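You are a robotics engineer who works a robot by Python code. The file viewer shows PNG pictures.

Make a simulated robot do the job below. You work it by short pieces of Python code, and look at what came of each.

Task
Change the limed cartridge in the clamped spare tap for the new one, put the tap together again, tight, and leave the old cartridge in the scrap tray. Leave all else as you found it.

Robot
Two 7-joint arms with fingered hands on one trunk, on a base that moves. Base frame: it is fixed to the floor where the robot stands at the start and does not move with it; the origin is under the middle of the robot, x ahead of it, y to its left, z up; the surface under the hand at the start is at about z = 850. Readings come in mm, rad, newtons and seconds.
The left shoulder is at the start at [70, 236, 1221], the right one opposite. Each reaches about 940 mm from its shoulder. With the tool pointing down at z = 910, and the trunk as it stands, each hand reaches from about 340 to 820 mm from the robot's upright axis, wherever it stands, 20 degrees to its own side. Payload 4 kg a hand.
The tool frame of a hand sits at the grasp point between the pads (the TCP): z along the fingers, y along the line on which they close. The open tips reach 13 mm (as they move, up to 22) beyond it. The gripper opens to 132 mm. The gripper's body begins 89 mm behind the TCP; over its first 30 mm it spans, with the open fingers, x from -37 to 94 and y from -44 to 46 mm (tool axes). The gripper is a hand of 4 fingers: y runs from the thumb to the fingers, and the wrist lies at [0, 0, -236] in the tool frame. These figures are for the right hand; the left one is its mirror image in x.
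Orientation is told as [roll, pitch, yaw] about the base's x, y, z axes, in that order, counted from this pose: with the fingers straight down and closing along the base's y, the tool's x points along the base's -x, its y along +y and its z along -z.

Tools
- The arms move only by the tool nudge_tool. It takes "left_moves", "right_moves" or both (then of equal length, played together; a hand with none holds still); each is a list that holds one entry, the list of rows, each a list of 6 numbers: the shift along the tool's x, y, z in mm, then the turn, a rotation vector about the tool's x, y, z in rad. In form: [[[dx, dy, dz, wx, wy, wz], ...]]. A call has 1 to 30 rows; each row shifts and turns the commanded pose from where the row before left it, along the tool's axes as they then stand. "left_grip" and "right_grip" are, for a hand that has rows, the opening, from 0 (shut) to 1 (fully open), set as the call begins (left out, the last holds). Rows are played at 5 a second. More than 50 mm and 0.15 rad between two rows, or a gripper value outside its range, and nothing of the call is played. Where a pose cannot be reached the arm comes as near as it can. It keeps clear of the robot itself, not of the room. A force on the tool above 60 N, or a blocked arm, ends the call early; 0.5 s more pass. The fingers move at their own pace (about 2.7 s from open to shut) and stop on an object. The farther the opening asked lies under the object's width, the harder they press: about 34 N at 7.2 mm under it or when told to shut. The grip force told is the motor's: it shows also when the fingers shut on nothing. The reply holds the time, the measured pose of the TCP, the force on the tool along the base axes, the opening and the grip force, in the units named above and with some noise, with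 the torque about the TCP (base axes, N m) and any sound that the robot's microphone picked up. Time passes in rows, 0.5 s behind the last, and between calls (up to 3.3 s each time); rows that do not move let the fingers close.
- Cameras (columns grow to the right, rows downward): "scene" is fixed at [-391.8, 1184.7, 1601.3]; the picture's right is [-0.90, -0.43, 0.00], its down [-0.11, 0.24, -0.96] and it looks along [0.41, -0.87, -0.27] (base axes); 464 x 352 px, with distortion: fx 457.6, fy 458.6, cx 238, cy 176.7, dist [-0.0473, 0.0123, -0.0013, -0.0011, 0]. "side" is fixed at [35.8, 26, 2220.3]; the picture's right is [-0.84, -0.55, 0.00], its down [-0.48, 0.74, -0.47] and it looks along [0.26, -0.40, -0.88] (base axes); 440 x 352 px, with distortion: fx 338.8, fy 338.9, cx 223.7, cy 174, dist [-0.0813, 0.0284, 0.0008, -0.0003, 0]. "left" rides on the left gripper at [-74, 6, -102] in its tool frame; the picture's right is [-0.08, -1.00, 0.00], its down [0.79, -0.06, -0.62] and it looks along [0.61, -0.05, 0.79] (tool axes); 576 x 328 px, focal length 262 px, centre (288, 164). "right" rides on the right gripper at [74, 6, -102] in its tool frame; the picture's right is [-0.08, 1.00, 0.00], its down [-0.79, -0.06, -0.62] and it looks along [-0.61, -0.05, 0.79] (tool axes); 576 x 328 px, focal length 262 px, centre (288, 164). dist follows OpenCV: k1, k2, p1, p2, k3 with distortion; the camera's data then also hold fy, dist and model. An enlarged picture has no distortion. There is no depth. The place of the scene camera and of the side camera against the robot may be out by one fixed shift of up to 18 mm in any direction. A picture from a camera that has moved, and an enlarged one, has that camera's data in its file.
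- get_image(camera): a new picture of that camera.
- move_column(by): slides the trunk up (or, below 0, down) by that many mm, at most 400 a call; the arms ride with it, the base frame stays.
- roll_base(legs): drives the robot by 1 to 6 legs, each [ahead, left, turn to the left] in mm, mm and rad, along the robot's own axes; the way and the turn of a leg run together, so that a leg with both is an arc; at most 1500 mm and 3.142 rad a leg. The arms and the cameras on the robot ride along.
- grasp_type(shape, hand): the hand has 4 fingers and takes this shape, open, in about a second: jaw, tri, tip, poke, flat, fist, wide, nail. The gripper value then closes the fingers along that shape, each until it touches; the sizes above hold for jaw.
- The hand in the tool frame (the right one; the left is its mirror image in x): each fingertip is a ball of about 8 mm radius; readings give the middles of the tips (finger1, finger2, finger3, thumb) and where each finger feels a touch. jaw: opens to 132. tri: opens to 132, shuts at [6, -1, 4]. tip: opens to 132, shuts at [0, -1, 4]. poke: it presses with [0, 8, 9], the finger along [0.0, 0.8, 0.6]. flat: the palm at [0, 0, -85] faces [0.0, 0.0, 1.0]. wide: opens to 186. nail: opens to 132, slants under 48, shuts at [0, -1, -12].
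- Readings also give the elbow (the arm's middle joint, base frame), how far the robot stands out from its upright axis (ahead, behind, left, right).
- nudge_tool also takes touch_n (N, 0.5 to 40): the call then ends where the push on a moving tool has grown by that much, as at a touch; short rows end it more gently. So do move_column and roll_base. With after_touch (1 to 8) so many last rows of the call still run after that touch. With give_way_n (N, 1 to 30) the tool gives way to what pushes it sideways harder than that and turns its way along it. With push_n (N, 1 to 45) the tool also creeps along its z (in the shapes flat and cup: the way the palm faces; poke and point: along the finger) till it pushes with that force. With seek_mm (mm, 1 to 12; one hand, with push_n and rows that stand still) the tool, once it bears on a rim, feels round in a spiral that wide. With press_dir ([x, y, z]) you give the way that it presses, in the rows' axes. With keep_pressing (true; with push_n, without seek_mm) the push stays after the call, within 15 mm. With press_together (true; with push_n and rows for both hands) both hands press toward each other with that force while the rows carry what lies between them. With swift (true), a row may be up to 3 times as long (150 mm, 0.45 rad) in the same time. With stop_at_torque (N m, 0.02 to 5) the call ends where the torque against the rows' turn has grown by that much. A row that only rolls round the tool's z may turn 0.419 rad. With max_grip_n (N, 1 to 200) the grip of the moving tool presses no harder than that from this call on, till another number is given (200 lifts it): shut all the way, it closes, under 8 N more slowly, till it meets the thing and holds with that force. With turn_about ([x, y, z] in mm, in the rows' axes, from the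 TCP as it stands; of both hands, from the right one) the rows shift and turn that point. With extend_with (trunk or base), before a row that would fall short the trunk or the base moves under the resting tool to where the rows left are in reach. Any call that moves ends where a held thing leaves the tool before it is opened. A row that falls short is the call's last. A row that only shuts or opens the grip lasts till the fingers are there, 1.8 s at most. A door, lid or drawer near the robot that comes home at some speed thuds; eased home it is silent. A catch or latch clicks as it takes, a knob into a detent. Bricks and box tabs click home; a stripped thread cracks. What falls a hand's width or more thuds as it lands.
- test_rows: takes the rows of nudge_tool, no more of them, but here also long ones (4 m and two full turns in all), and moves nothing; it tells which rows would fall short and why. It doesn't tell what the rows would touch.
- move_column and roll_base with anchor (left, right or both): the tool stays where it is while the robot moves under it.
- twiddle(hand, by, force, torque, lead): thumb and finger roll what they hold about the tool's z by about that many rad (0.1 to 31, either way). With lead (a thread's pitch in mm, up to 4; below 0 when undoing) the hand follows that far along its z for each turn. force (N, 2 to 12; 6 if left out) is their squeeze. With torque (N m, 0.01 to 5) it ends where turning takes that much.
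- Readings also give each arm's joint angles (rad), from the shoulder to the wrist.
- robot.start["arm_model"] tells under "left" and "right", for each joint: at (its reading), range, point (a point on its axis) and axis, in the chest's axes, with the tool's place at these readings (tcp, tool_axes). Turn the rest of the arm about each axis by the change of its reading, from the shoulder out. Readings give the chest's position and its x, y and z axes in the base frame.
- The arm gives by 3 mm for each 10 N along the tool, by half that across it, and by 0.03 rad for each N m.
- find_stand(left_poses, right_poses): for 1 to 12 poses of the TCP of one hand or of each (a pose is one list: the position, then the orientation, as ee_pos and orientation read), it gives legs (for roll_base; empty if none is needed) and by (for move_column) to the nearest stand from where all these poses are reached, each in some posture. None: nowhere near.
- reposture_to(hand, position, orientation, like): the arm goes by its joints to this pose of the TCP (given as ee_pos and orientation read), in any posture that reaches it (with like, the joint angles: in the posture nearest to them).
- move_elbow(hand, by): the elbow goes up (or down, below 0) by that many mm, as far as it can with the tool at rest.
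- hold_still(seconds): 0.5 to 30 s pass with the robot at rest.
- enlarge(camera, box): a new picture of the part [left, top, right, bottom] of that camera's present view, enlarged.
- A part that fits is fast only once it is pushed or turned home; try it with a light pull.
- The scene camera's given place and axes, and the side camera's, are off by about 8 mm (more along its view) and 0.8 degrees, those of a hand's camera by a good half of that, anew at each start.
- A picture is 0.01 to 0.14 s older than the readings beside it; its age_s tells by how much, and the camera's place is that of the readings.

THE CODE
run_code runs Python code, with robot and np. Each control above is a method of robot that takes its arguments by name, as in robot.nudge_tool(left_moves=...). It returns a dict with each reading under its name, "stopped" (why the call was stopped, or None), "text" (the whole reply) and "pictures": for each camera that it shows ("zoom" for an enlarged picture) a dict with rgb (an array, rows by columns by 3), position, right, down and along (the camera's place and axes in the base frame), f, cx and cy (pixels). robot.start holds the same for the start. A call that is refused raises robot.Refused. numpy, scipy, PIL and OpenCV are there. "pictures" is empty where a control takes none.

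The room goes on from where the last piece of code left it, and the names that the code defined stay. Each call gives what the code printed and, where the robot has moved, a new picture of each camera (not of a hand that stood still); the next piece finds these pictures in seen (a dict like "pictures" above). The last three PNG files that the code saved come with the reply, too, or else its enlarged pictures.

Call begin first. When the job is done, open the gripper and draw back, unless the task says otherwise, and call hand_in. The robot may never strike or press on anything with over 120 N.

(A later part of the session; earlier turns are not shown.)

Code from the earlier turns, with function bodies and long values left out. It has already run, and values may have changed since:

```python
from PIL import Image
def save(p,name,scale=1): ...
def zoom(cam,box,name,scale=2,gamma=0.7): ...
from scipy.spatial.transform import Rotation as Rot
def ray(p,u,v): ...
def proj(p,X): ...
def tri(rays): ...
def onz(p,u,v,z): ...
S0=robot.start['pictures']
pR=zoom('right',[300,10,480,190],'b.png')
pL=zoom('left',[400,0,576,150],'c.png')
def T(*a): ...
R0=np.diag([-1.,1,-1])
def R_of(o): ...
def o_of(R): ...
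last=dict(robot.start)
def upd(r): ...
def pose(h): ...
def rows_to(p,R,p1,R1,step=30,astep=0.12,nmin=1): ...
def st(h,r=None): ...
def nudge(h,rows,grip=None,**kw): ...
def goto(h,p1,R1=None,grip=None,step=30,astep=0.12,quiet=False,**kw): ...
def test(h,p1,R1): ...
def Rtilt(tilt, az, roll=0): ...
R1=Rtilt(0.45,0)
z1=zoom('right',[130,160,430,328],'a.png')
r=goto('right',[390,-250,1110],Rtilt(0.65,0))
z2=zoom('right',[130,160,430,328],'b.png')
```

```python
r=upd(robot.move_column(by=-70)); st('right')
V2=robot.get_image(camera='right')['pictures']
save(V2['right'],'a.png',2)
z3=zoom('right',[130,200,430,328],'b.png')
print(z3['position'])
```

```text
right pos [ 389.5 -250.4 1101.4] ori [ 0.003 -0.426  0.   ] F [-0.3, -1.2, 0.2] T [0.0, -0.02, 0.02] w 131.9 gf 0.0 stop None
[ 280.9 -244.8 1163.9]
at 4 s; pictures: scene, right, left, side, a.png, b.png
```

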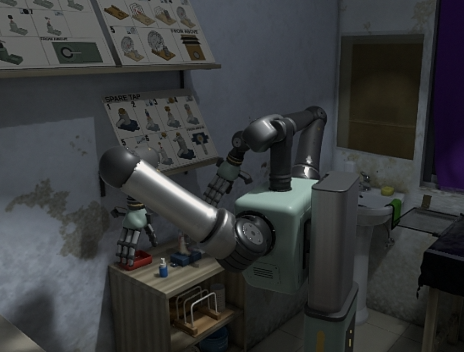

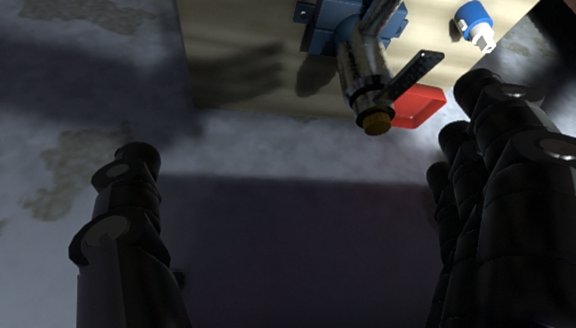

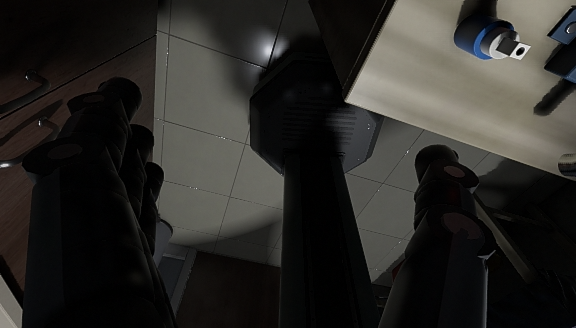

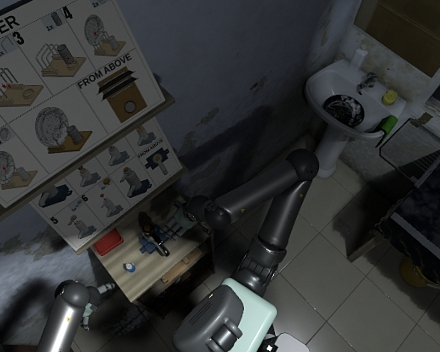

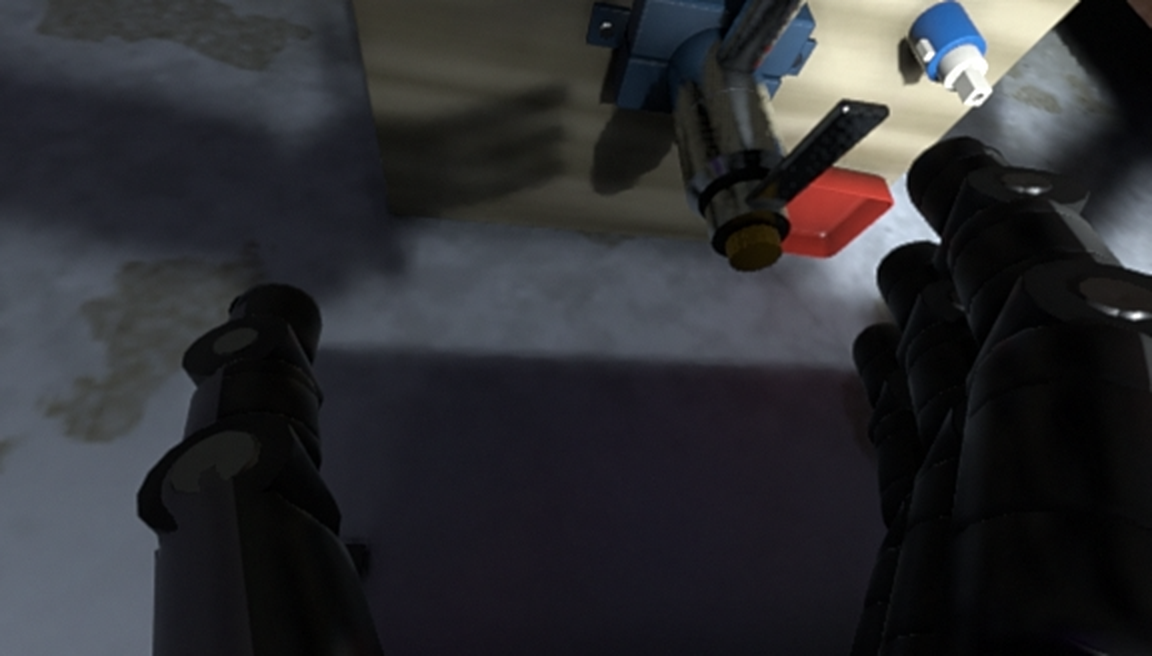

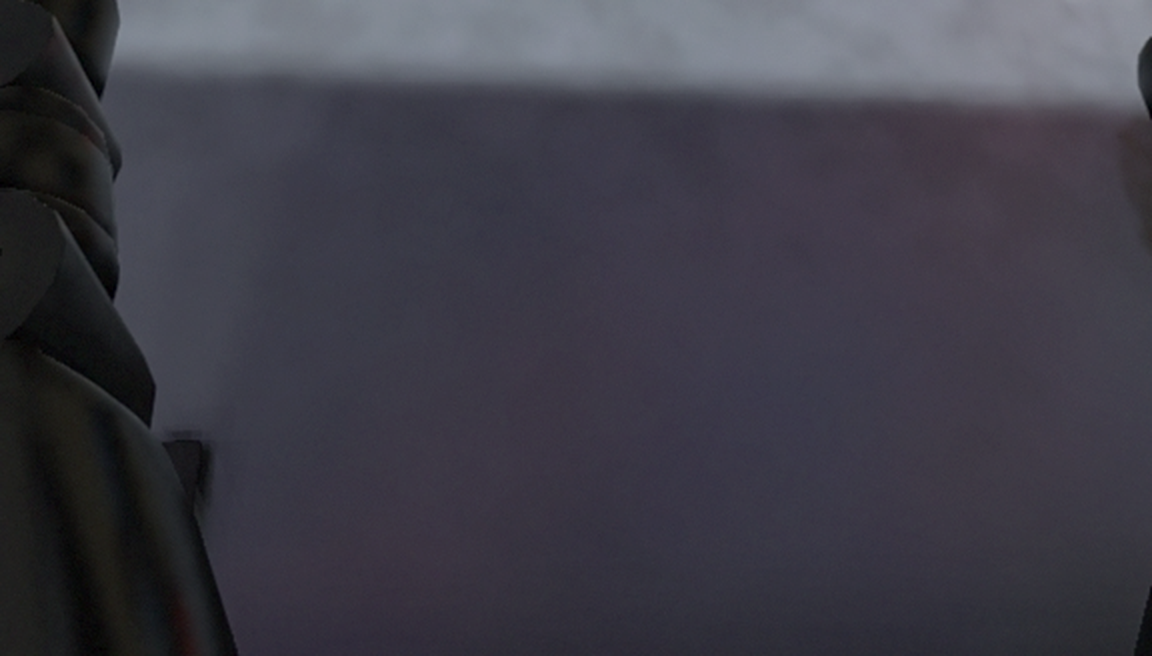

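```python
zc=zoom('scene',[90,130,230,220],'c.png')
r=upd(robot.move_column(by=120)); st('right')
V3=robot.get_image(camera='right')['pictures']
z4=zoom('right',[130,130,430,298],'b.png')
print(z4['position'])
```

```text
right pos [ 390.7 -250.3 1219.7] ori [ 0.003 -0.424 -0.002] F [0.2, 0.5, 0.2] T [-0.02, 0.01, -0.04] w 131.9 gf 0.1 stop None
[ 279.9 -244.6 1282.2]
at 6 s; pictures: scene, right, left, side, c.png, b.png
```

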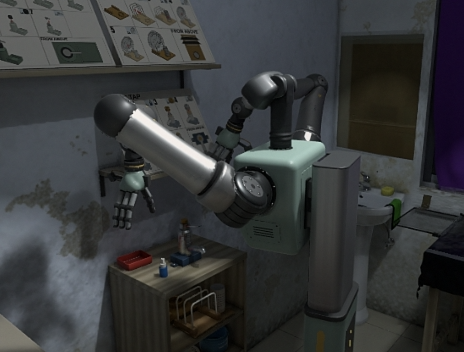

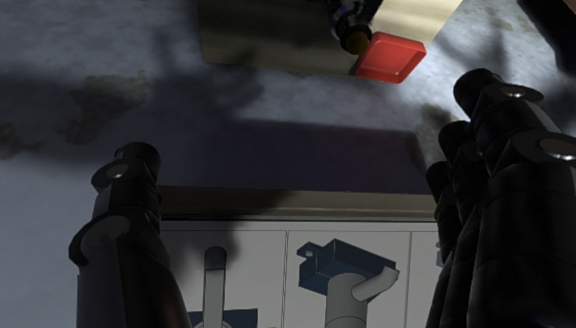

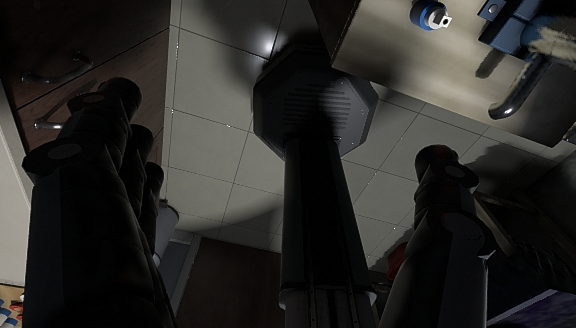

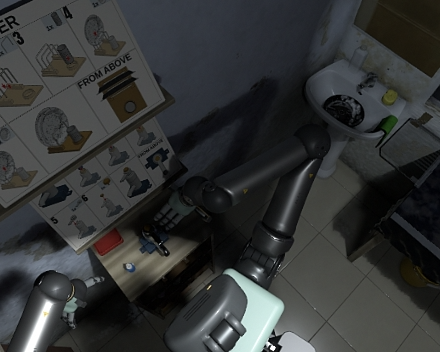

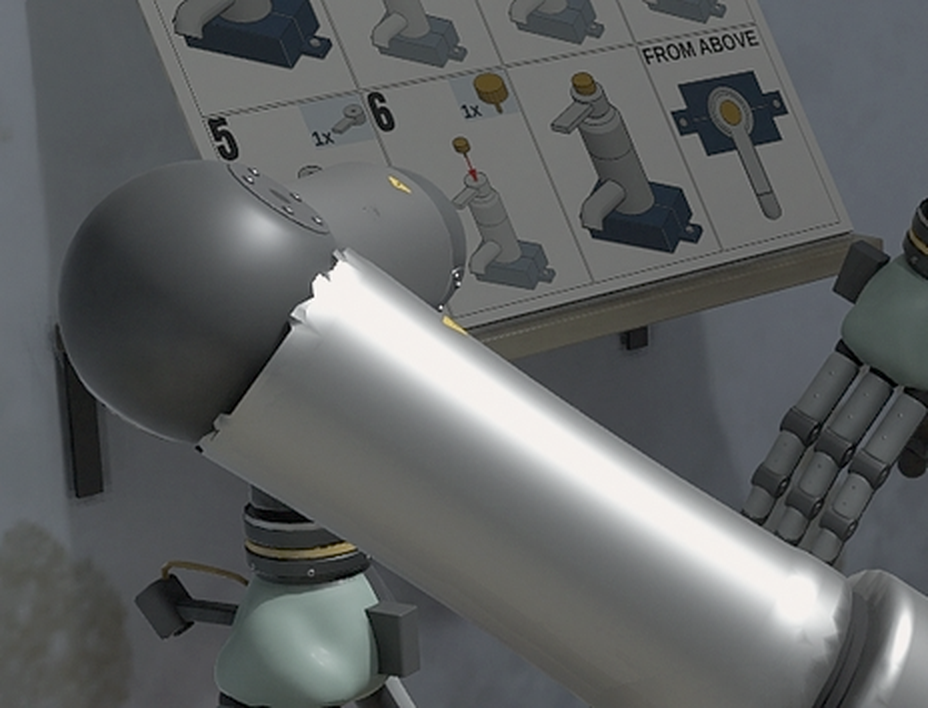

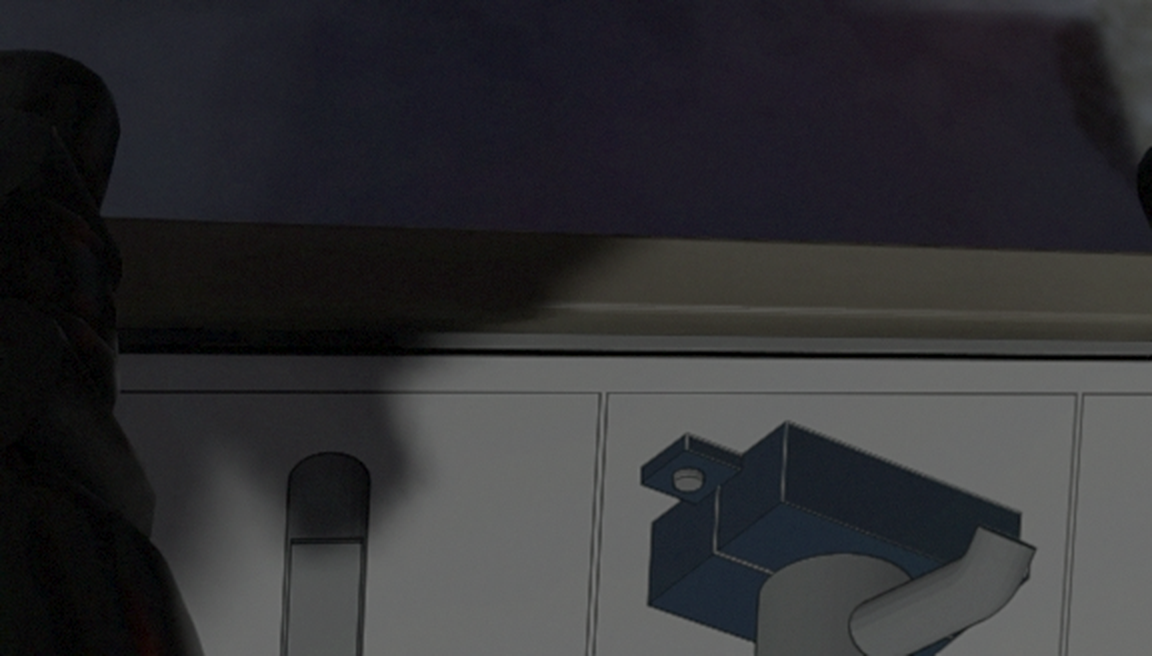

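```python
def plane(p,a,b):
    o,d1=ray(p,a[0]/2,a[1]/2);_,d2=ray(p,b[0]/2,b[1]/2);n=np.cross(d1,d2);return n/np.linalg.norm(n),o
def line_at_y(pl1,pl2,y):
    A=np.array([pl1[0],pl2[0],[0,1,0]]);b=np.array([pl1[0]@pl1[1],pl2[0]@pl2[1],y]);return np.linalg.solve(A,b)
for nm,a,b in [('bottom',plane(z2,(160,401),(1150,387)),plane(z4,(105,216),(1150,253))),('top',plane(z2,(470,495),(1150,472)),plane(z4,(560,305),(1150,315)))]:
    print(nm,[line_at_y(a,b,y) for y in(-300,-170,-50)])
print(T((z2,616,575),(z4,605,392)),T((z2,822,598),(z4,787,422)))
print('screw',T((pR,586,516),(V2['right'],754,254)))
print('bolt',T((pR,318,270),(V2['right'],606,27)))
print('cart',T((pL,686,136),(V2['right'],980,97)))
print('tray',T((V3['right'],800,164),(V2['right'],830,256)),T((V3['right'],850,98),(V2['right'],892,202)))
```

```text
bottom [array([ 446.55, -300.  , 1209.53]), array([ 480.018, -170.   , 1209.411]), array([ 510.913,  -50.   , 1209.301])]
top [array([ 446.143, -300.   , 1224.216]), array([ 478.006, -170.   , 1223.842]), array([ 507.417,  -50.   , 1223.497])]
(array([ 471.693, -257.825, 1236.287]), array([0.8, 0.8])) (array([ 483.45 , -222.856, 1241.267]), array([0.8, 0.8]))
screw (array([ 497.792, -166.797, 1015.972]), array([0.8, 0.8]))
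bolt (array([ 483.008, -228.937,  850.198]), array([0.9, 0.9]))
cart (array([497.308, -26.944, 923.01 ]), array([1.7, 1.7]))
tray (array([699.785, -26.753, 885.911]), array([0.3, 0.3])) (array([608.529, -15.392, 900.822]), array([0.9, 0.9]))
at 6 s; pictures: none, as the robot has not moved
```

```python
import time
from scipy.optimize import least_squares
AM=robot.start['arm_model']
def fk(h,q):
    m=AM[h];Rr=np.eye(3);t=np.zeros(3);pts=[]
    for i in range(7):
        P=np.array(m['point'][i]);a=np.array(m['axis'][i]);a=a/np.linalg.norm(a)
        pts.append(Rr@P+t)
        Ri=Rot.from_rotvec(a*(q[i]-m['at'][i])).as_matrix()
        t=Rr@(P-Ri@P)+t;Rr=Rr@Ri
    return Rr@np.array(m['tcp'])+t,Rr@np.array(m['tool_axes']).T,np.array(pts)
def chest(): return np.array(last['chest position']),np.array(last['chest axes']).T
c,C=chest();p_,R_,pts=fk('right',last['right_joint angles'])
print(C@p_+c,last['right_ee_pos'],o_of(C@R_),last['right_orientation'],C@pts[3]+c,last['right_elbow'])
def ik(h,p,R,q0,c,C,w=0.02):
    rg=np.array(AM[h]['range']);pl=C.T@(np.array(p)-c);Rl=C.T@R
    q0=np.clip(q0,rg[:,0]+1e-3,rg[:,1]-1e-3);mid=rg.mean(1);half=(rg[:,1]-rg[:,0])/2
    def f(q):
        a,b,_=fk(h,q)
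        return np.r_[(a-pl)/100,Rot.from_matrix(b@Rl.T).as_rotvec()*2,w*((q-mid)/half)**3,w*0.3*(q-q0)]
    s=least_squares(f,q0,bounds=(rg[:,0],rg[:,1]),xtol=1e-4,ftol=1e-4)
    return s.x,np.linalg.norm(s.fun[:6])*100,np.min(np.minimum(s.x-rg[:,0],rg[:,1]-s.x))
TAP=np.array([498,-167.]);AZ0=np.radians(-14.3)
def Rz(a): return Rot.from_euler('z',a).as_matrix()
t0=time.time()
for bx,by,hd,cz in [(-200,0,0,1220),(-250,100,-0.25,1220),(-200,100,-0.25,1350),(-250,200,-0.25,1300),(-200,200,-0.25,1400),(-150,150,-0.25,1400)]:
    c=np.array([bx+10,by,cz]);C=Rz(hd);q=np.array(last['right_joint angles']);out=[]
    for az in (0,25,50,0,-25,-50):
        q,e,mg=ik('right',[*TAP,1000],Rtilt(np.radians(45),AZ0+np.radians(az)),q,c,C)
        out.append((az,round(e,1),round(mg,2)))
    print(bx,by,hd,cz,out,q)
print(time.time()-t0)
```

```text
[ 386.782 -250.553 1220.873] [390.7, -250.3, 1219.7] [ 0.003 -0.428 -0.003] [0.003, -0.424, -0.002] [ 103.973 -500.986 1494.639] [100.9, -498.1, 1496.1]
-200 0 0 1220 [(0, np.float64(26.5), np.float64(0.0)), (25, np.float64(0.0), np.float64(0.06)), (50, np.float64(0.0), np.float64(0.15)), (0, np.float64(26.5), np.float64(0.0)), (-25, np.float64(76.4), np.float64(0.0)), (-50, np.float64(122.5), np.float64(0.0))] [-1.152  2.566  1.161  1.78  -1.301 -0.317  2.121]
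-250 100 -0.25 1220 [(0, np.float64(79.1), np.float64(0.0)), (25, np.float64(50.0), np.float64(0.0)), (50, np.float64(47.2), np.float64(0.0)), (0, np.float64(79.1), np.float64(0.0)), (-25, np.float64(121.3), np.float64(0.0)), (-50, np.float64(167.2), np.float64(0.0))] [-1.152  2.566  1.075  1.721 -0.865 -0.386  1.709]
-200 100 -0.25 1350 [(0, np.float64(102.8), np.float64(0.0)), (25, np.float64(79.7), np.float64(0.0)), (50, np.float64(76.9), np.float64(0.0)), (0, np.float64(102.8), np.float64(0.0)), (-25, np.float64(138.3), np.float64(0.0)), (-50, np.float64(177.9), np.float64(0.0))] [-1.152  2.566  0.83   1.831 -0.675 -0.396  1.799]
-250 200 -0.25 1300 [(0, np.float64(73.2), np.float64(0.0)), (25, np.float64(56.0), np.float64(0.0)), (50, np.float64(65.1), np.float64(0.0)), (0, np.float64(73.2), np.float64(0.0)), (-25, np.float64(108.2), np.float64(0.0)), (-50, np.float64(150.1), np.float64(0.0))] [-1.152  2.566  0.842  1.633 -0.711 -0.358  1.663]
-200 200 -0.25 1400 [(0, np.float64(98.3), np.float64(0.0)), (25, np.float64(85.4), np.float64(0.0)), (50, np.float64(91.8), np.float64(0.0)), (0, np.float64(98.3), np.float64(0.0)), (-25, np.float64(126.6), np.float64(0.0)), (-50, np.float64(162.2), np.float64(0.0))] [-1.152  2.566  0.655  1.737 -0.569 -0.375  1.744]
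-150 150 -0.25 1400 [(0, np.float64(86.5), np.float64(0.0)), (25, np.float64(67.0), np.float64(0.0)), (50, np.float64(67.6), np.float64(0.0)), (0, np.float64(86.5), np.float64(0.0)), (-25, np.float64(119.2), np.float64(0.0)), (-50, np.float64(156.5), np.float64(0.0))] [-1.152  2.566  0.7    1.86  -0.646 -0.42   1.844]
2.369184732437134
at 6 s; pictures: none, as the robot has not moved
```

```python
def rodr(a,t):
    K=np.array([[0,-a[2],a[1]],[a[2],0,-a[0]],[-a[1],a[0],0]]);return np.eye(3)+np.sin(t)*K+(1-np.cos(t))*K@K
_A={h:(np.array(AM[h]['point']),np.array([np.array(a)/np.linalg.norm(a) for a in AM[h]['axis']]),np.array(AM[h]['at']),np.array(AM[h]['tcp']),np.array(AM[h]['tool_axes']).T) for h in AM}
def fk(h,q):
    P,A,at,tcp,TA=_A[h];Rr=np.eye(3);t=np.zeros(3);pts=[]
    for i in range(7):
        pts.append(Rr@P[i]+t);Ri=rodr(A[i],q[i]-at[i]);t=Rr@(P[i]-Ri@P[i])+t;Rr=Rr@Ri
    return Rr@tcp+t,Rr@TA,np.array(pts)
rng=np.random.default_rng(0)
def iks(h,p,R,c,C,n=12):
    rg=np.array(AM[h]['range']);S=[]
    for i in range(n):
        q,e,mg=ik(h,p,R,rng.uniform(rg[:,0],rg[:,1]),c,C)
        q,e,mg=ik(h,p,R,q,c,C)
        if e<2 and all(np.abs(q-s[0]).max()>0.4 for s in S): S.append((q,e,mg))
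    return S
for bx,by,hd,cz in [(-200,150,-0.25,1400),(-200,150,-0.25,1220),(-100,150,-0.25,1450)]:
    c=np.array([bx+10,by,cz]);C=Rz(hd)
    for h,roll in(('right',0),('left',np.pi)):
      cc=c if h=='right' else c+C@np.array([0,-400,0])
      for q0,e,mg in iks(h,[*TAP,1000],Rtilt(np.radians(45),AZ0,roll),cc,C):
        out=[]
        for seq in((0,20,35,50),(-20,-35,-50)):
            q=q0
            for az in seq:
                q,e,mg=ik(h,[*TAP,1000],Rtilt(np.radians(45),AZ0+np.radians(az),roll),q,cc,C)
                out.append(f'{az}:{e:.0f}/{mg:.2f}')
        print(h,bx,by,hd,cz,q0,(C@fk(h,q0)[2][3]+cc).round(),*out)
```

```text
right -200 150 -0.25 1400 [ 0.501  0.199 -0.488  1.446 -0.085 -1.103 -0.972] [ -13. -194. 1113.] 0:0/0.68 20:0/0.78 35:0/0.66 50:0/0.63 -20:0/0.64 -35:0/0.56 -50:0/0.44
right -200 150 -0.25 1400 [ 0.845  0.476 -1.005  1.412 -0.548 -0.961 -0.058] [  27. -288. 1201.] 0:0/0.88 20:0/0.83 35:0/0.76 50:0/0.70 -20:0/0.74 -35:0/0.59 -50:0/0.45
left -200 150 -0.25 1400 [ 0.844  0.721 -0.997  1.446 -0.591 -0.747 -0.035] [  99.  123. 1229.] 0:0/0.87 20:0/0.89 35:0/0.69 50:0/0.53 -20:0/0.82 -35:0/0.76 -50:0/0.69
left -200 150 -0.25 1400 [ 1.775 -0.364  2.566  1.473  0.33  -0.444  2.034] [ 126. -211. 1443.] 0:0/0.00 20:26/0.00 35:41/0.00 50:38/0.00 -20:0/0.12 -35:0/0.22 -50:0/0.20
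left -200 150 -0.25 1400 [ 0.458  0.366 -0.261  1.461 -0.464 -0.991 -0.8  ] [  30.   45. 1121.] 0:0/0.83 20:0/0.82 35:0/0.64 50:0/0.50 -20:0/0.64 -35:0/0.60 -50:0/0.61
left -200 150 -0.25 1400 [ 1.116  0.776 -1.425  1.451 -0.552 -0.64   0.237] [ 126.  128. 1287.] 0:0/0.89 20:0/0.80 35:0/0.72 50:0/0.54 -20:0/0.91 -35:0/0.82 -50:0/0.71
left -200 150 -0.25 1400 [ 0.602  0.57  -0.575  1.448 -0.574 -0.877 -0.392] [  64.   94. 1167.] 0:0/0.89 20:0/0.85 35:0/0.66 50:0/0.51 -20:0/0.72 -35:0/0.68 -50:0/0.65
right -200 150 -0.25 1220 [ 1.693  0.529 -1.712  1.558 -1.049 -0.551  0.92 ] [  84. -316. 1255.] 0:0/0.42 20:0/0.59 35:0/0.62 50:0/0.62 -20:0/0.25 -35:0/0.15 -50:0/0.03
right -200 150 -0.25 1220 [ 0.662  0.049 -0.23   1.645 -0.365 -1.513 -0.972] [  45. -163.  966.] 0:0/0.45 20:0/0.19 35:0/0.01 50:0/0.00 -20:0/0.36 -35:0/0.23 -50:0/0.13
left -200 150 -0.25 1220 [ 1.562  0.826 -1.527  1.608 -0.993 -0.524  0.611] [ 142.  138. 1220.] 0:0/0.48 20:0/0.29 35:0/0.20 50:0/0.12 -20:0/0.60 -35:0/0.61 -50:0/0.58
left -200 150 -0.25 1220 [ 2.189 -0.4    2.565  1.67   0.521 -0.238  1.926] [  77. -211. 1389.] 0:0/0.00 20:35/0.00 35:53/0.00 50:55/0.00 -20:0/0.13 -35:0/0.22 -50:0/0.17
left -200 150 -0.25 1220 [ 0.891 -0.366  0.337  1.52   1.403 -1.184  3.002] [  71. -204. 1038.] 0:0/0.00 20:47/0.00 35:92/0.00 50:55/0.00 -20:0/0.03 -35:0/0.19 -50:0/0.08
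left -200 150 -0.25 1220 [-1.063  2.482  0.797  1.658 -0.64  -0.287  0.946] [ 136.   99. 1342.] 0:0/0.08 20:11/0.00 35:41/0.00 50:71/0.00 -20:0/0.13 -35:0/0.12 -50:0/0.06
right -100 150 -0.25 1450 [ 0.92   0.717 -1.425  1.709 -0.421 -0.971  0.241] [  86. -349. 1284.] 0:0/0.80 20:0/0.82 35:0/0.90 50:0/0.82 -20:0/0.69 -35:0/0.47 -50:0/0.32
right -100 150 -0.25 1450 [ 0.237  0.359 -0.542  1.723  0.02  -1.079 -0.949] [  -9. -224. 1136.] 0:0/0.79 20:0/0.83 35:0/0.75 50:0/0.70 -20:0/0.69 -35:0/0.48 -50:0/0.31
left -100 150 -0.25 1450 [ 0.744  0.861 -1.203  1.734 -0.373 -0.864  0.045] [ 166.  168. 1276.] 0:0/0.78 20:0/0.78 35:0/0.56 50:0/0.38 -20:0/0.83 -35:0/0.93 -50:0/0.81
left -100 150 -0.25 1450 [ 0.221  0.529 -0.435  1.738 -0.298 -0.982 -0.666] [  67.  110. 1158.] 0:0/0.78 20:0/0.76 35:0/0.55 50:0/0.38 -20:0/0.82 -35:0/0.74 -50:0/0.69
at 6 s; pictures: none, as the robot has not moved
```

```python
pl=S0['left']
for uv in [(165,30),(163,100),(160,200),(200,243),(285,255),(165,235),(370,285),(400,265)]: print(uv,onz(pl,*uv,0).round())
ps=S0['side']
for uv in [(320,170),(352,255),(400,280),(440,310)]: print(uv,onz(ps,*uv,0).round())
print(onz(S0['scene'],0,318,850),onz(S0['scene'],40,350,850))
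save(pl,'a.png',2)
```

```text
(165, 30) [267. 629.   0.]
(163, 100) [-47. 704.   0.]
(160, 200) [-754.  875.    0.]
(200, 243) [-1207.   678.     0.]
(285, 255) [-1317.    24.     0.]
(165, 235) [-1126.   921.     0.]
(370, 285) [-1737.  -781.     0.]
(400, 265) [-1391.  -940.     0.]
(320, 170) [   98. -1400.     0.]
(352, 255) [-366. -929.    0.]
(400, 280) [-704. -946.    0.]
(440, 310) [-991. -905.    0.]
[738.648 427.862 850.   ] [512.925 483.7   850.   ]
at 6 s; pictures: a.png
```

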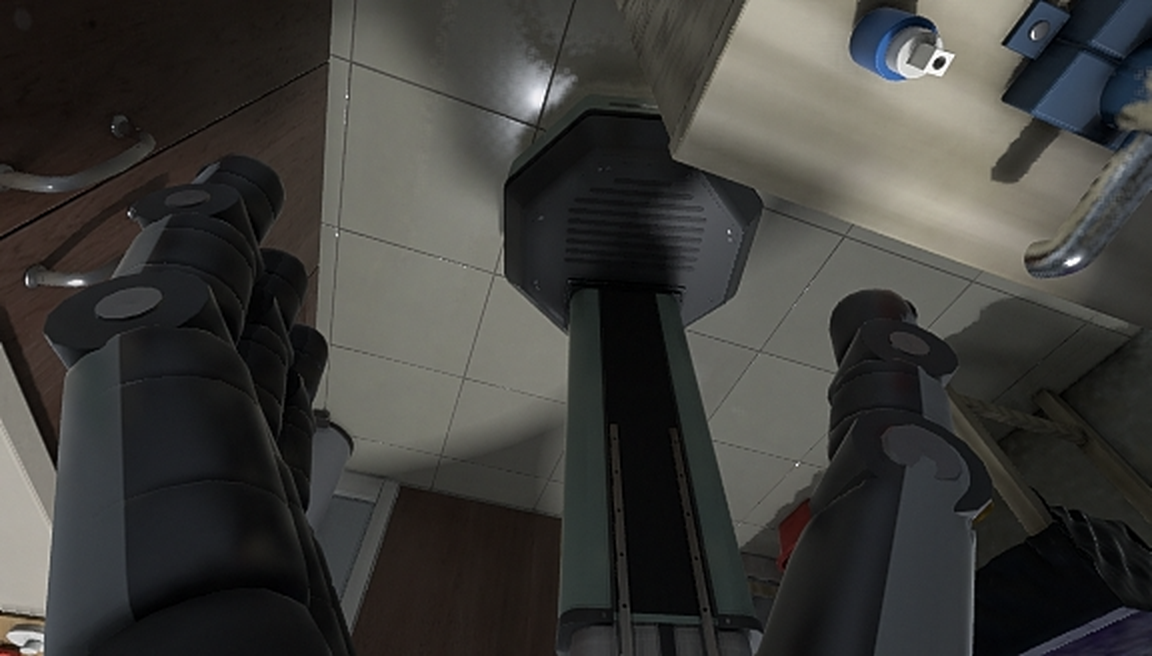

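```python
r=upd(robot.roll_base(legs=[[-330,0,0],[0,160,-0.25]])); print(r['stopped'],r['robot x, y, heading'])
r=upd(robot.move_column(by=130)); print(r['text'])
```

```text
None [-311.1, 156.3, -0.249]
t: 11.5
left_ee_pos: [176.2, 175.4, 1265.5]
left_orientation: [0.001, 0.005, -0.25]
left_force: [0.1, 0.3, 0.7]
left_ft_torque: [0.0, 0.02, 0.0]
left_width: 131.8
left_grasp_force: 0.1
left_shape: jaw
left_fingertips: [[-23.4, 74.3, 5.8], [0.2, 74.0, 5.2], [23.3, 73.7, 5.2], [0.4, -76.3, 3.5]]
left_joint angles: [2.349, 0.524, -1.997, 1.979, -1.304, 0.606, -1.749]
left_elbow: [82.4, 455.6, 1612.0]
right_ee_pos: [6.2, -181.2, 1350.1]
right_orientation: [0.004, -0.426, -0.255]
right_force: [0.5, 0.6, -0.2]
right_ft_torque: [-0.01, -0.01, 0.0]
right_width: 131.9
right_grasp_force: 0.1
right_shape: jaw
right_fingertips: [[23.9, 74.2, 4.7], [-0.6, 74.4, 5.3], [-23.7, 73.6, 4.6], [-0.3, -75.6, 4.0]]
right_joint angles: [-0.058, 2.208, 0.876, 2.513, -1.237, 0.536, 1.456]
right_elbow: [-331.2, -351.4, 1621.1]
trunk travel left (down, up): [-880.0, 60.0]
robot x, y, heading: [-311.0, 156.8, -0.247]
stands out: [566.0, 288.0, 459.0, 580.0]
chest position: [-304.5, 157.2, 1399.4]
chest axes: [[0.9684, -0.2495, -0.0029], [0.2495, 0.9684, 0.0005], [0.0026, -0.0012, 1.0]]
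at 11 s; pictures: scene, right, left, side
```

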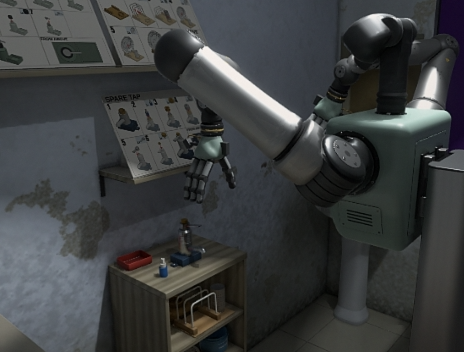

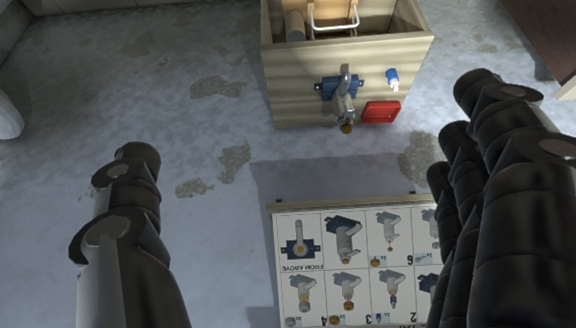

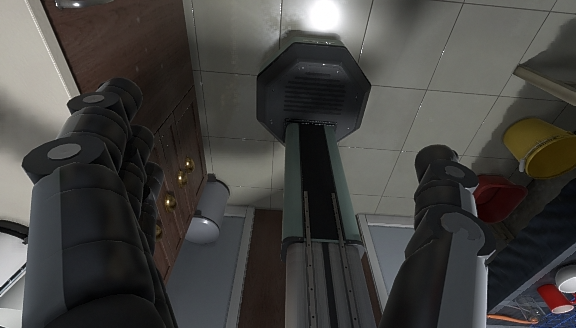

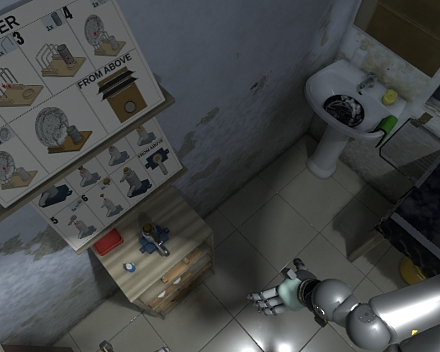

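```python
def zoomr(cam,box,name,scale=2,gamma=0.7):
    p=zoom(cam,box,name,scale,gamma); Image.open(name).rotate(180).save(name); return p
zoomr('right',[270,200,450,328],'a.png')
zoom('scene',[100,90,220,185],'b.png')
c,C=chest()
for h,p1,R1,q0 in [('right',[230,-170,1120],Rtilt(np.radians(40),AZ0),[0.845,0.476,-1.005,1.412,-0.548,-0.961,-0.058]),('left',[280,200,1120],Rtilt(np.radians(45),AZ0,np.pi),[0.844,0.721,-0.997,1.446,-0.591,-0.747,-0.035])]:
    q,e,mg=ik(h,p1,R1,np.array(q0),c,C);print(h,q,e,mg,o_of(R1),C@fk(h,q)[2][3]+c)
```

```text
right [ 1.689  0.78  -1.799  2.075 -1.17  -0.661  1.202] 0.03139787523243774 0.296408503771308 [ 0.    -0.698 -0.25 ] [ -95.263 -369.195 1423.944]
left [ 1.729  0.8   -1.897  2.267 -1.206 -0.828  1.386] 0.05451625928214779 0.24660823480145666 [0.    0.785 2.892] [ 129.268  525.006 1431.213]
at 11 s; pictures: a.png, b.png
```

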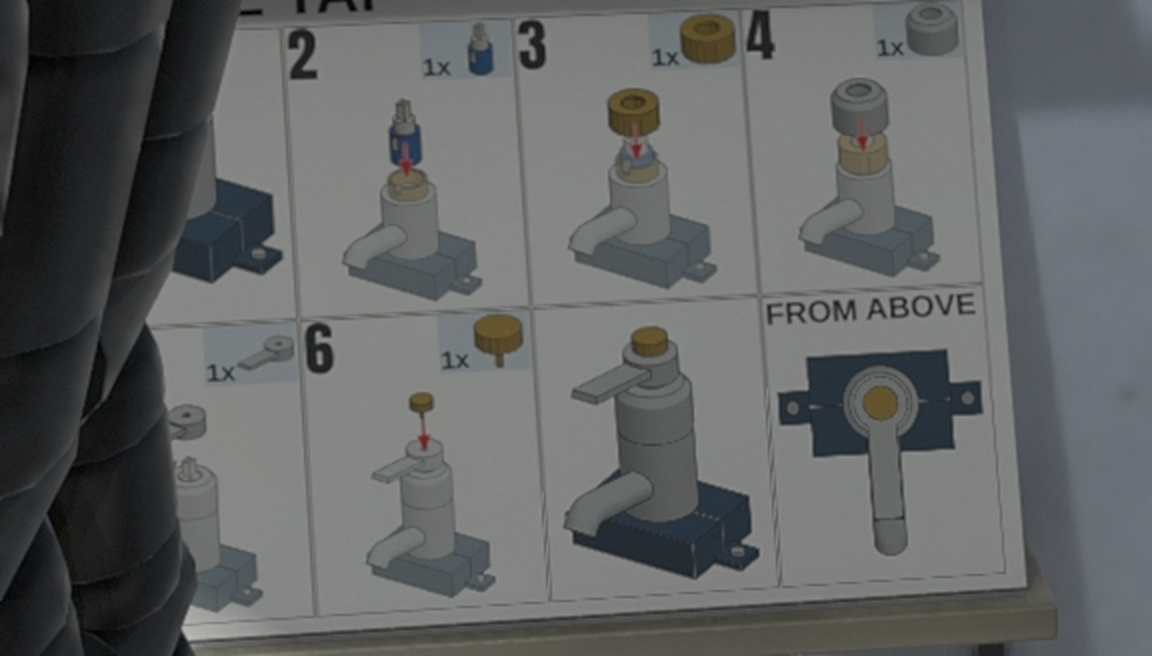

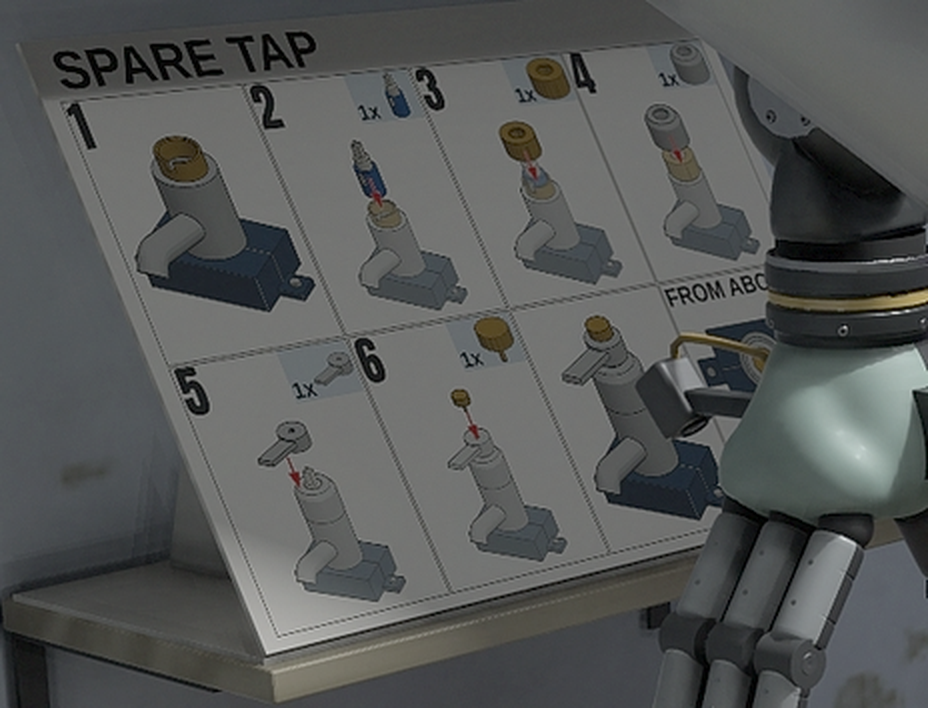

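```python
try:
    r=upd(robot.reposture_to(hand='right',position=[230,-200,1120],orientation=[0,-0.698,-0.25],like=[1.4,0.75,-1.55,2.05,-1.1,-0.8,1.0]))
    print(r['text'])
except robot.Refused as e: print('refused',e)
```

```text
t: 16.3
left_ee_pos: [176.5, 176.2, 1266.6]
left_orientation: [0.001, 0.004, -0.25]
left_force: [-0.7, 0.3, 0.4]
left_ft_torque: [0.01, 0.02, 0.0]
left_width: 131.8
left_grasp_force: 0.0
left_shape: jaw
left_fingertips: [[-23.4, 74.3, 5.8], [0.2, 74.0, 5.2], [23.3, 73.7, 5.2], [0.4, -76.3, 3.5]]
left_joint angles: [2.358, 0.524, -1.991, 1.981, -1.309, 0.613, -1.747]
left_elbow: [79.1, 458.2, 1610.8]
right_ee_pos: [230.6, -199.0, 1120.1]
right_orientation: [0.0, -0.7, -0.252]
right_force: [0.0, -0.1, 1.0]
right_ft_torque: [0.01, -0.02, -0.03]
right_width: 131.9
right_grasp_force: 0.1
right_shape: jaw
right_fingertips: [[23.9, 74.2, 4.7], [-0.6, 74.4, 5.3], [-23.7, 73.6, 4.6], [-0.3, -75.6, 4.0]]
right_joint angles: [1.578, 0.876, -1.648, 2.07, -1.194, -0.674, 1.077]
right_elbow: [-124.8, -387.4, 1393.5]
trunk travel left (down, up): [-880.0, 60.0]
robot x, y, heading: [-311.0, 156.8, -0.247]
stands out: [645.0, 288.0, 459.0, 552.0]
chest position: [-304.7, 157.0, 1396.6]
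chest axes: [[0.9684, -0.2495, -0.0034], [0.2495, 0.9684, 0.0005], [0.0032, -0.0013, 1.0]]
at 16 s; pictures: scene, right, side
```

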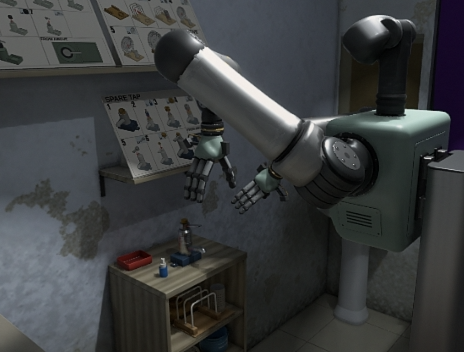

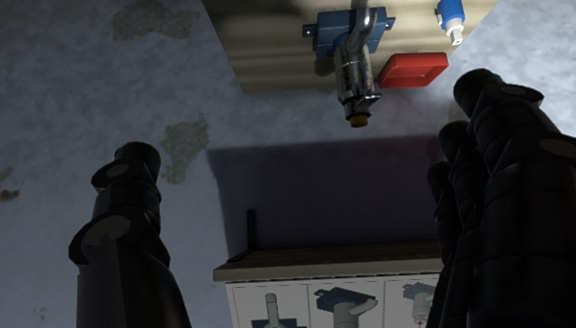

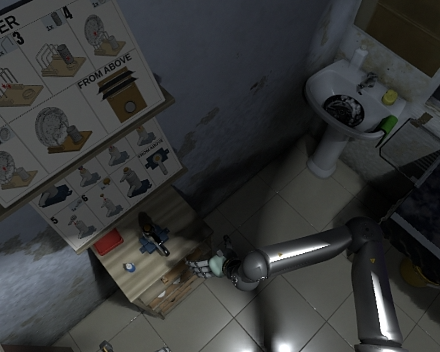

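```python
cF=np.array([-185,128,1400.]);CF=Rz(-0.25)
def lview(az,dist,tilt,zt,tgt=None):
    # left camera looks at tgt from 'dist' away
    R=Rtilt(np.radians(tilt),np.radians(az),np.pi)
    along=R@np.array([0.61,-0.05,0.79]);along/=np.linalg.norm(along)
    tgt=np.array([*TAP,zt]) if tgt is None else np.array(tgt,float)
    cam=tgt-along*dist
    return cam-R@np.array([-74,6,-102.]),R
for az in(-60,-80,-100):
  for tilt in (30,45):
    p1,R1=lview(az,360,tilt,990)
    q,e,mg=ik('left',p1,R1,np.array([0.844,0.721,-0.997,1.446,-0.591,-0.747,-0.035]),cF,CF)
    print(az,tilt,p1.round(),q,round(e,1),round(mg,2),(CF@fk('left',q)[2][3]+cF).round(),(CF@fk('left',q)[2][5]+cF).round())
```

```text
-60 30 [ 379.   15. 1075.] [ 1.462  0.605 -1.594  1.849 -1.021 -0.311  0.34 ] 0.0 0.44 [ 273.  432. 1368.] [ 320.  118. 1280.]
-60 45 [ 372.   28. 1016.] [ 0.804  0.76  -1.132  1.934 -0.714 -0.555 -0.235] 0.0 0.58 [ 191.  501. 1222.] [ 288.  173. 1183.]
-80 30 [ 448.   45. 1075.] [ 1.468  0.625 -1.577  1.51  -0.997  0.063 -0.267] 0.0 0.47 [ 271.  439. 1370.] [ 428.  162. 1280.]
-80 45 [ 446.   60. 1016.] [ 1.041  0.759 -1.254  1.53  -0.801  0.031 -0.575] 0.0 0.67 [ 225.  491. 1272.] [ 417.  224. 1183.]
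-100 30 [ 524.   49. 1075.] [ 1.602  0.318 -1.897  0.827 -0.993  0.646 -0.805] 0.0 0.47 [ 287.  334. 1402.] [ 544.  166. 1280.]
-100 45 [ 526.   64. 1016.] [ 1.401  0.387 -1.821  0.711 -0.793  0.813 -0.908] 0.0 0.67 [ 280.  359. 1337.] [ 556.  228. 1183.]
at 16 s; pictures: none, as the robot has not moved
```

```python
p1,R1=lview(-70,430,45,990)
c,C=chest()
p1n=p1+(c-cF)*[1,1,0]
q,e,mg=ik('left',p1n,R1,np.array([0.9,0.76,-1.2,1.7,-0.75,-0.3,-0.4]),c,C)
print(p1,p1n,q,e,mg,o_of(R1))
try:
    r=upd(robot.reposture_to(hand='left',position=[float(x) for x in p1n],orientation=[float(x) for x in o_of(R1)],like=[float(x) for x in q]))
    st('left');print(r['left_joint angles'],r['left_elbow'])
    r=upd(robot.roll_base(legs=[[125,0,0]])); print(r['text'])
except robot.Refused as e: print('refused',e)
```

```text
[ 380.301  111.015 1024.967] [ 260.601  140.015 1024.967] [ 0.861  1.005 -1.151  1.945 -0.715 -0.203 -0.374] 0.0027288319661400934 0.5684817622878708 [0.    0.785 1.92 ]
left pos [ 260.4  139.9 1024.5] ori [0.    0.783 1.919] F [-0.2, 0.9, 0.3] T [-0.01, 0.0, -0.01] w 131.9 gf 0.1 stop None
[0.841, 1.007, -1.133, 1.951, -0.719, -0.208, -0.382] [43.8, 597.7, 1269.7]
t: 23.0
left_ee_pos: [382.6, 108.0, 1024.8]
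left_orientation: [0.001, 0.783, 1.921]
left_force: [-0.1, -0.3, 0.9]
left_ft_torque: [0.01, -0.01, 0.0]
left_width: 131.9
left_grasp_force: 0.0
left_shape: jaw
left_fingertips: [[-23.4, 74.3, 5.8], [0.2, 74.0, 5.2], [23.3, 73.7, 5.2], [0.4, -76.3, 3.5]]
left_joint angles: [0.841, 1.007, -1.133, 1.951, -0.719, -0.208, -0.382]
left_elbow: [172.3, 563.7, 1269.8]
right_ee_pos: [351.9, -231.1, 1119.6]
right_orientation: [0.001, -0.698, -0.251]
right_force: [0.7, -0.1, -0.2]
right_ft_torque: [-0.01, 0.02, 0.03]
right_width: 131.9
right_grasp_force: 0.2
right_shape: jaw
right_fingertips: [[23.9, 74.2, 4.7], [-0.6, 74.4, 5.3], [-23.7, 73.6, 4.6], [-0.3, -75.6, 4.0]]
right_joint angles: [1.574, 0.878, -1.655, 2.07, -1.185, -0.679, 1.073]
right_elbow: [-2.4, -419.9, 1399.8]
trunk travel left (down, up): [-880.0, 60.0]
robot x, y, heading: [-185.5, 124.6, -0.246]
stands out: [645.0, 288.0, 594.0, 552.0]
chest position: [-182.6, 126.1, 1399.4]
chest axes: [[0.9684, -0.2494, -0.0041], [0.2494, 0.9684, -0.0001], [0.004, -0.0009, 1.0]]
at 23 s; pictures: scene, right, left, side
```

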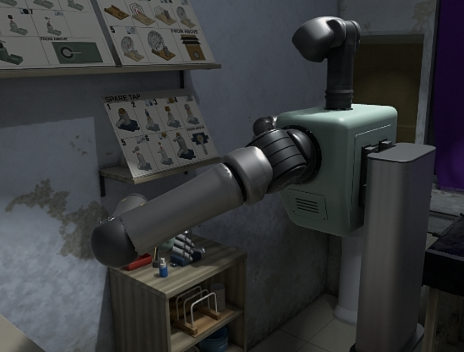

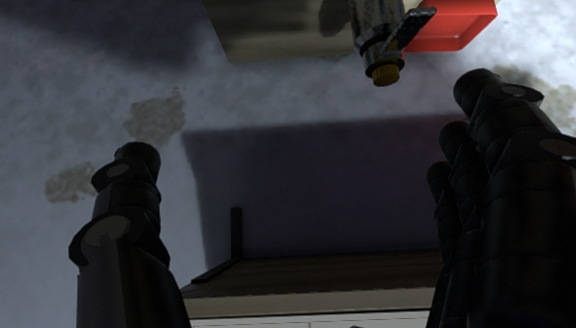

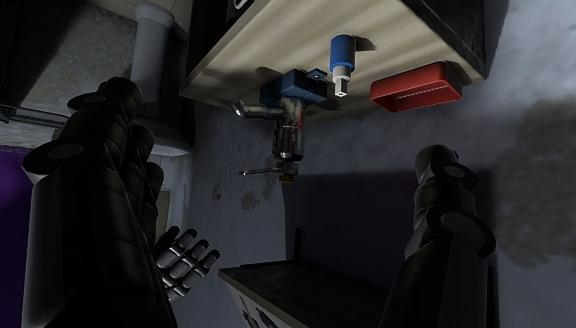

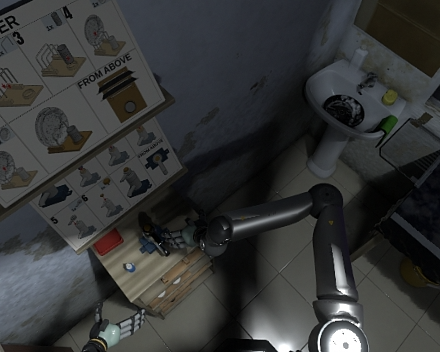

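```python
from PIL import ImageDraw
def cam(name):
    r=robot.get_image(camera=name); return r['pictures'][name]
def look(name,X,half,fn=None,gamma=0.6,scale=2,p0=None):
    # upright, scaled close-up round point X; returned dict works with the displayed pixel coordinates
    p0=p0 or cam(name); u,v=proj(p0,X)[0]; d=(np.array(X)-p0['position'])@p0['along']
    H,W=p0['rgb'].shape[:2]; hv=half*p0['f']/d; hu=hv*W/H
    hu=min(hu,W/2);hv=min(hv,H/2)
    u=np.clip(u,hu,W-hu);v=np.clip(v,hv,H-hv)
    p=dict(robot.enlarge(camera=name,box=[int(u-hu),int(v-hv),int(u+hu),int(v+hv)])['pictures']['zoom'])
    a=np.asarray(p['rgb']).astype(float)/255
    a=np.clip(a/max(np.percentile(a,99.5),0.25),0,1)
    im=Image.fromarray((a**gamma*255).astype(np.uint8)); im=im.resize((im.width*scale,im.height*scale),Image.LANCZOS)
    p['f']=p['f']*scale;p['cx']=p['cx']*scale;p['cy']=p['cy']*scale
    if name in('left','right'):
        im=im.rotate(180);p['cx']=im.width-p['cx'];p['cy']=im.height-p['cy'];p['right']=-np.array(p['right']);p['down']=-np.array(p['down'])
    p['im']=im;p['rgb']=np.asarray(im);p['pose']=pose(name) if name in('left','right') else None
    if fn: im.save(fn)
    return p
def T1(*a):
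    X,e=tri([ray(p,u,v) for p,u,v in a]); return X,np.round(e,1)
r=upd(robot.grasp_type(shape='tip',hand='right')); print(r['right_fingertips'],r['right_width'])
RT=Rtilt(np.radians(45),AZ0)
goto('right',[400,-142,1050],RT,grip=0.45); print(last['right_fingertips'])
r=upd(robot.hold_still(seconds=1.5)); print(last['right_fingertips'],last['right_width'])
L1=look('left',[*TAP,950],110,'a.png')
R1_=look('right',[*TAP,970],70,'b.png')
```

```text
[[22.5, 101.9, -11.4], [-0.6, 74.4, 5.3], [-23.1, 102.5, -11.3], [0.4, -76.1, 4.1]] 132.0
right pos [ 401.1 -142.9 1051. ] ori [ 0.001 -0.778 -0.257] F [-0.1, 0.0, -0.5] T [0.04, -0.01, 0.02] w 60.4 gf 0.0 stop None
[[22.9, 102.8, -13.4], [0.0, 36.8, 4.8], [-23.3, 102.8, -12.8], [-0.5, -40.9, 3.4]]
[[22.9, 102.8, -13.4], [0.0, 36.8, 4.8], [-23.3, 102.8, -12.8], [0.0, -40.9, 2.4]] 60.0
at 28 s; pictures: scene, right, side, a.png, b.png
```

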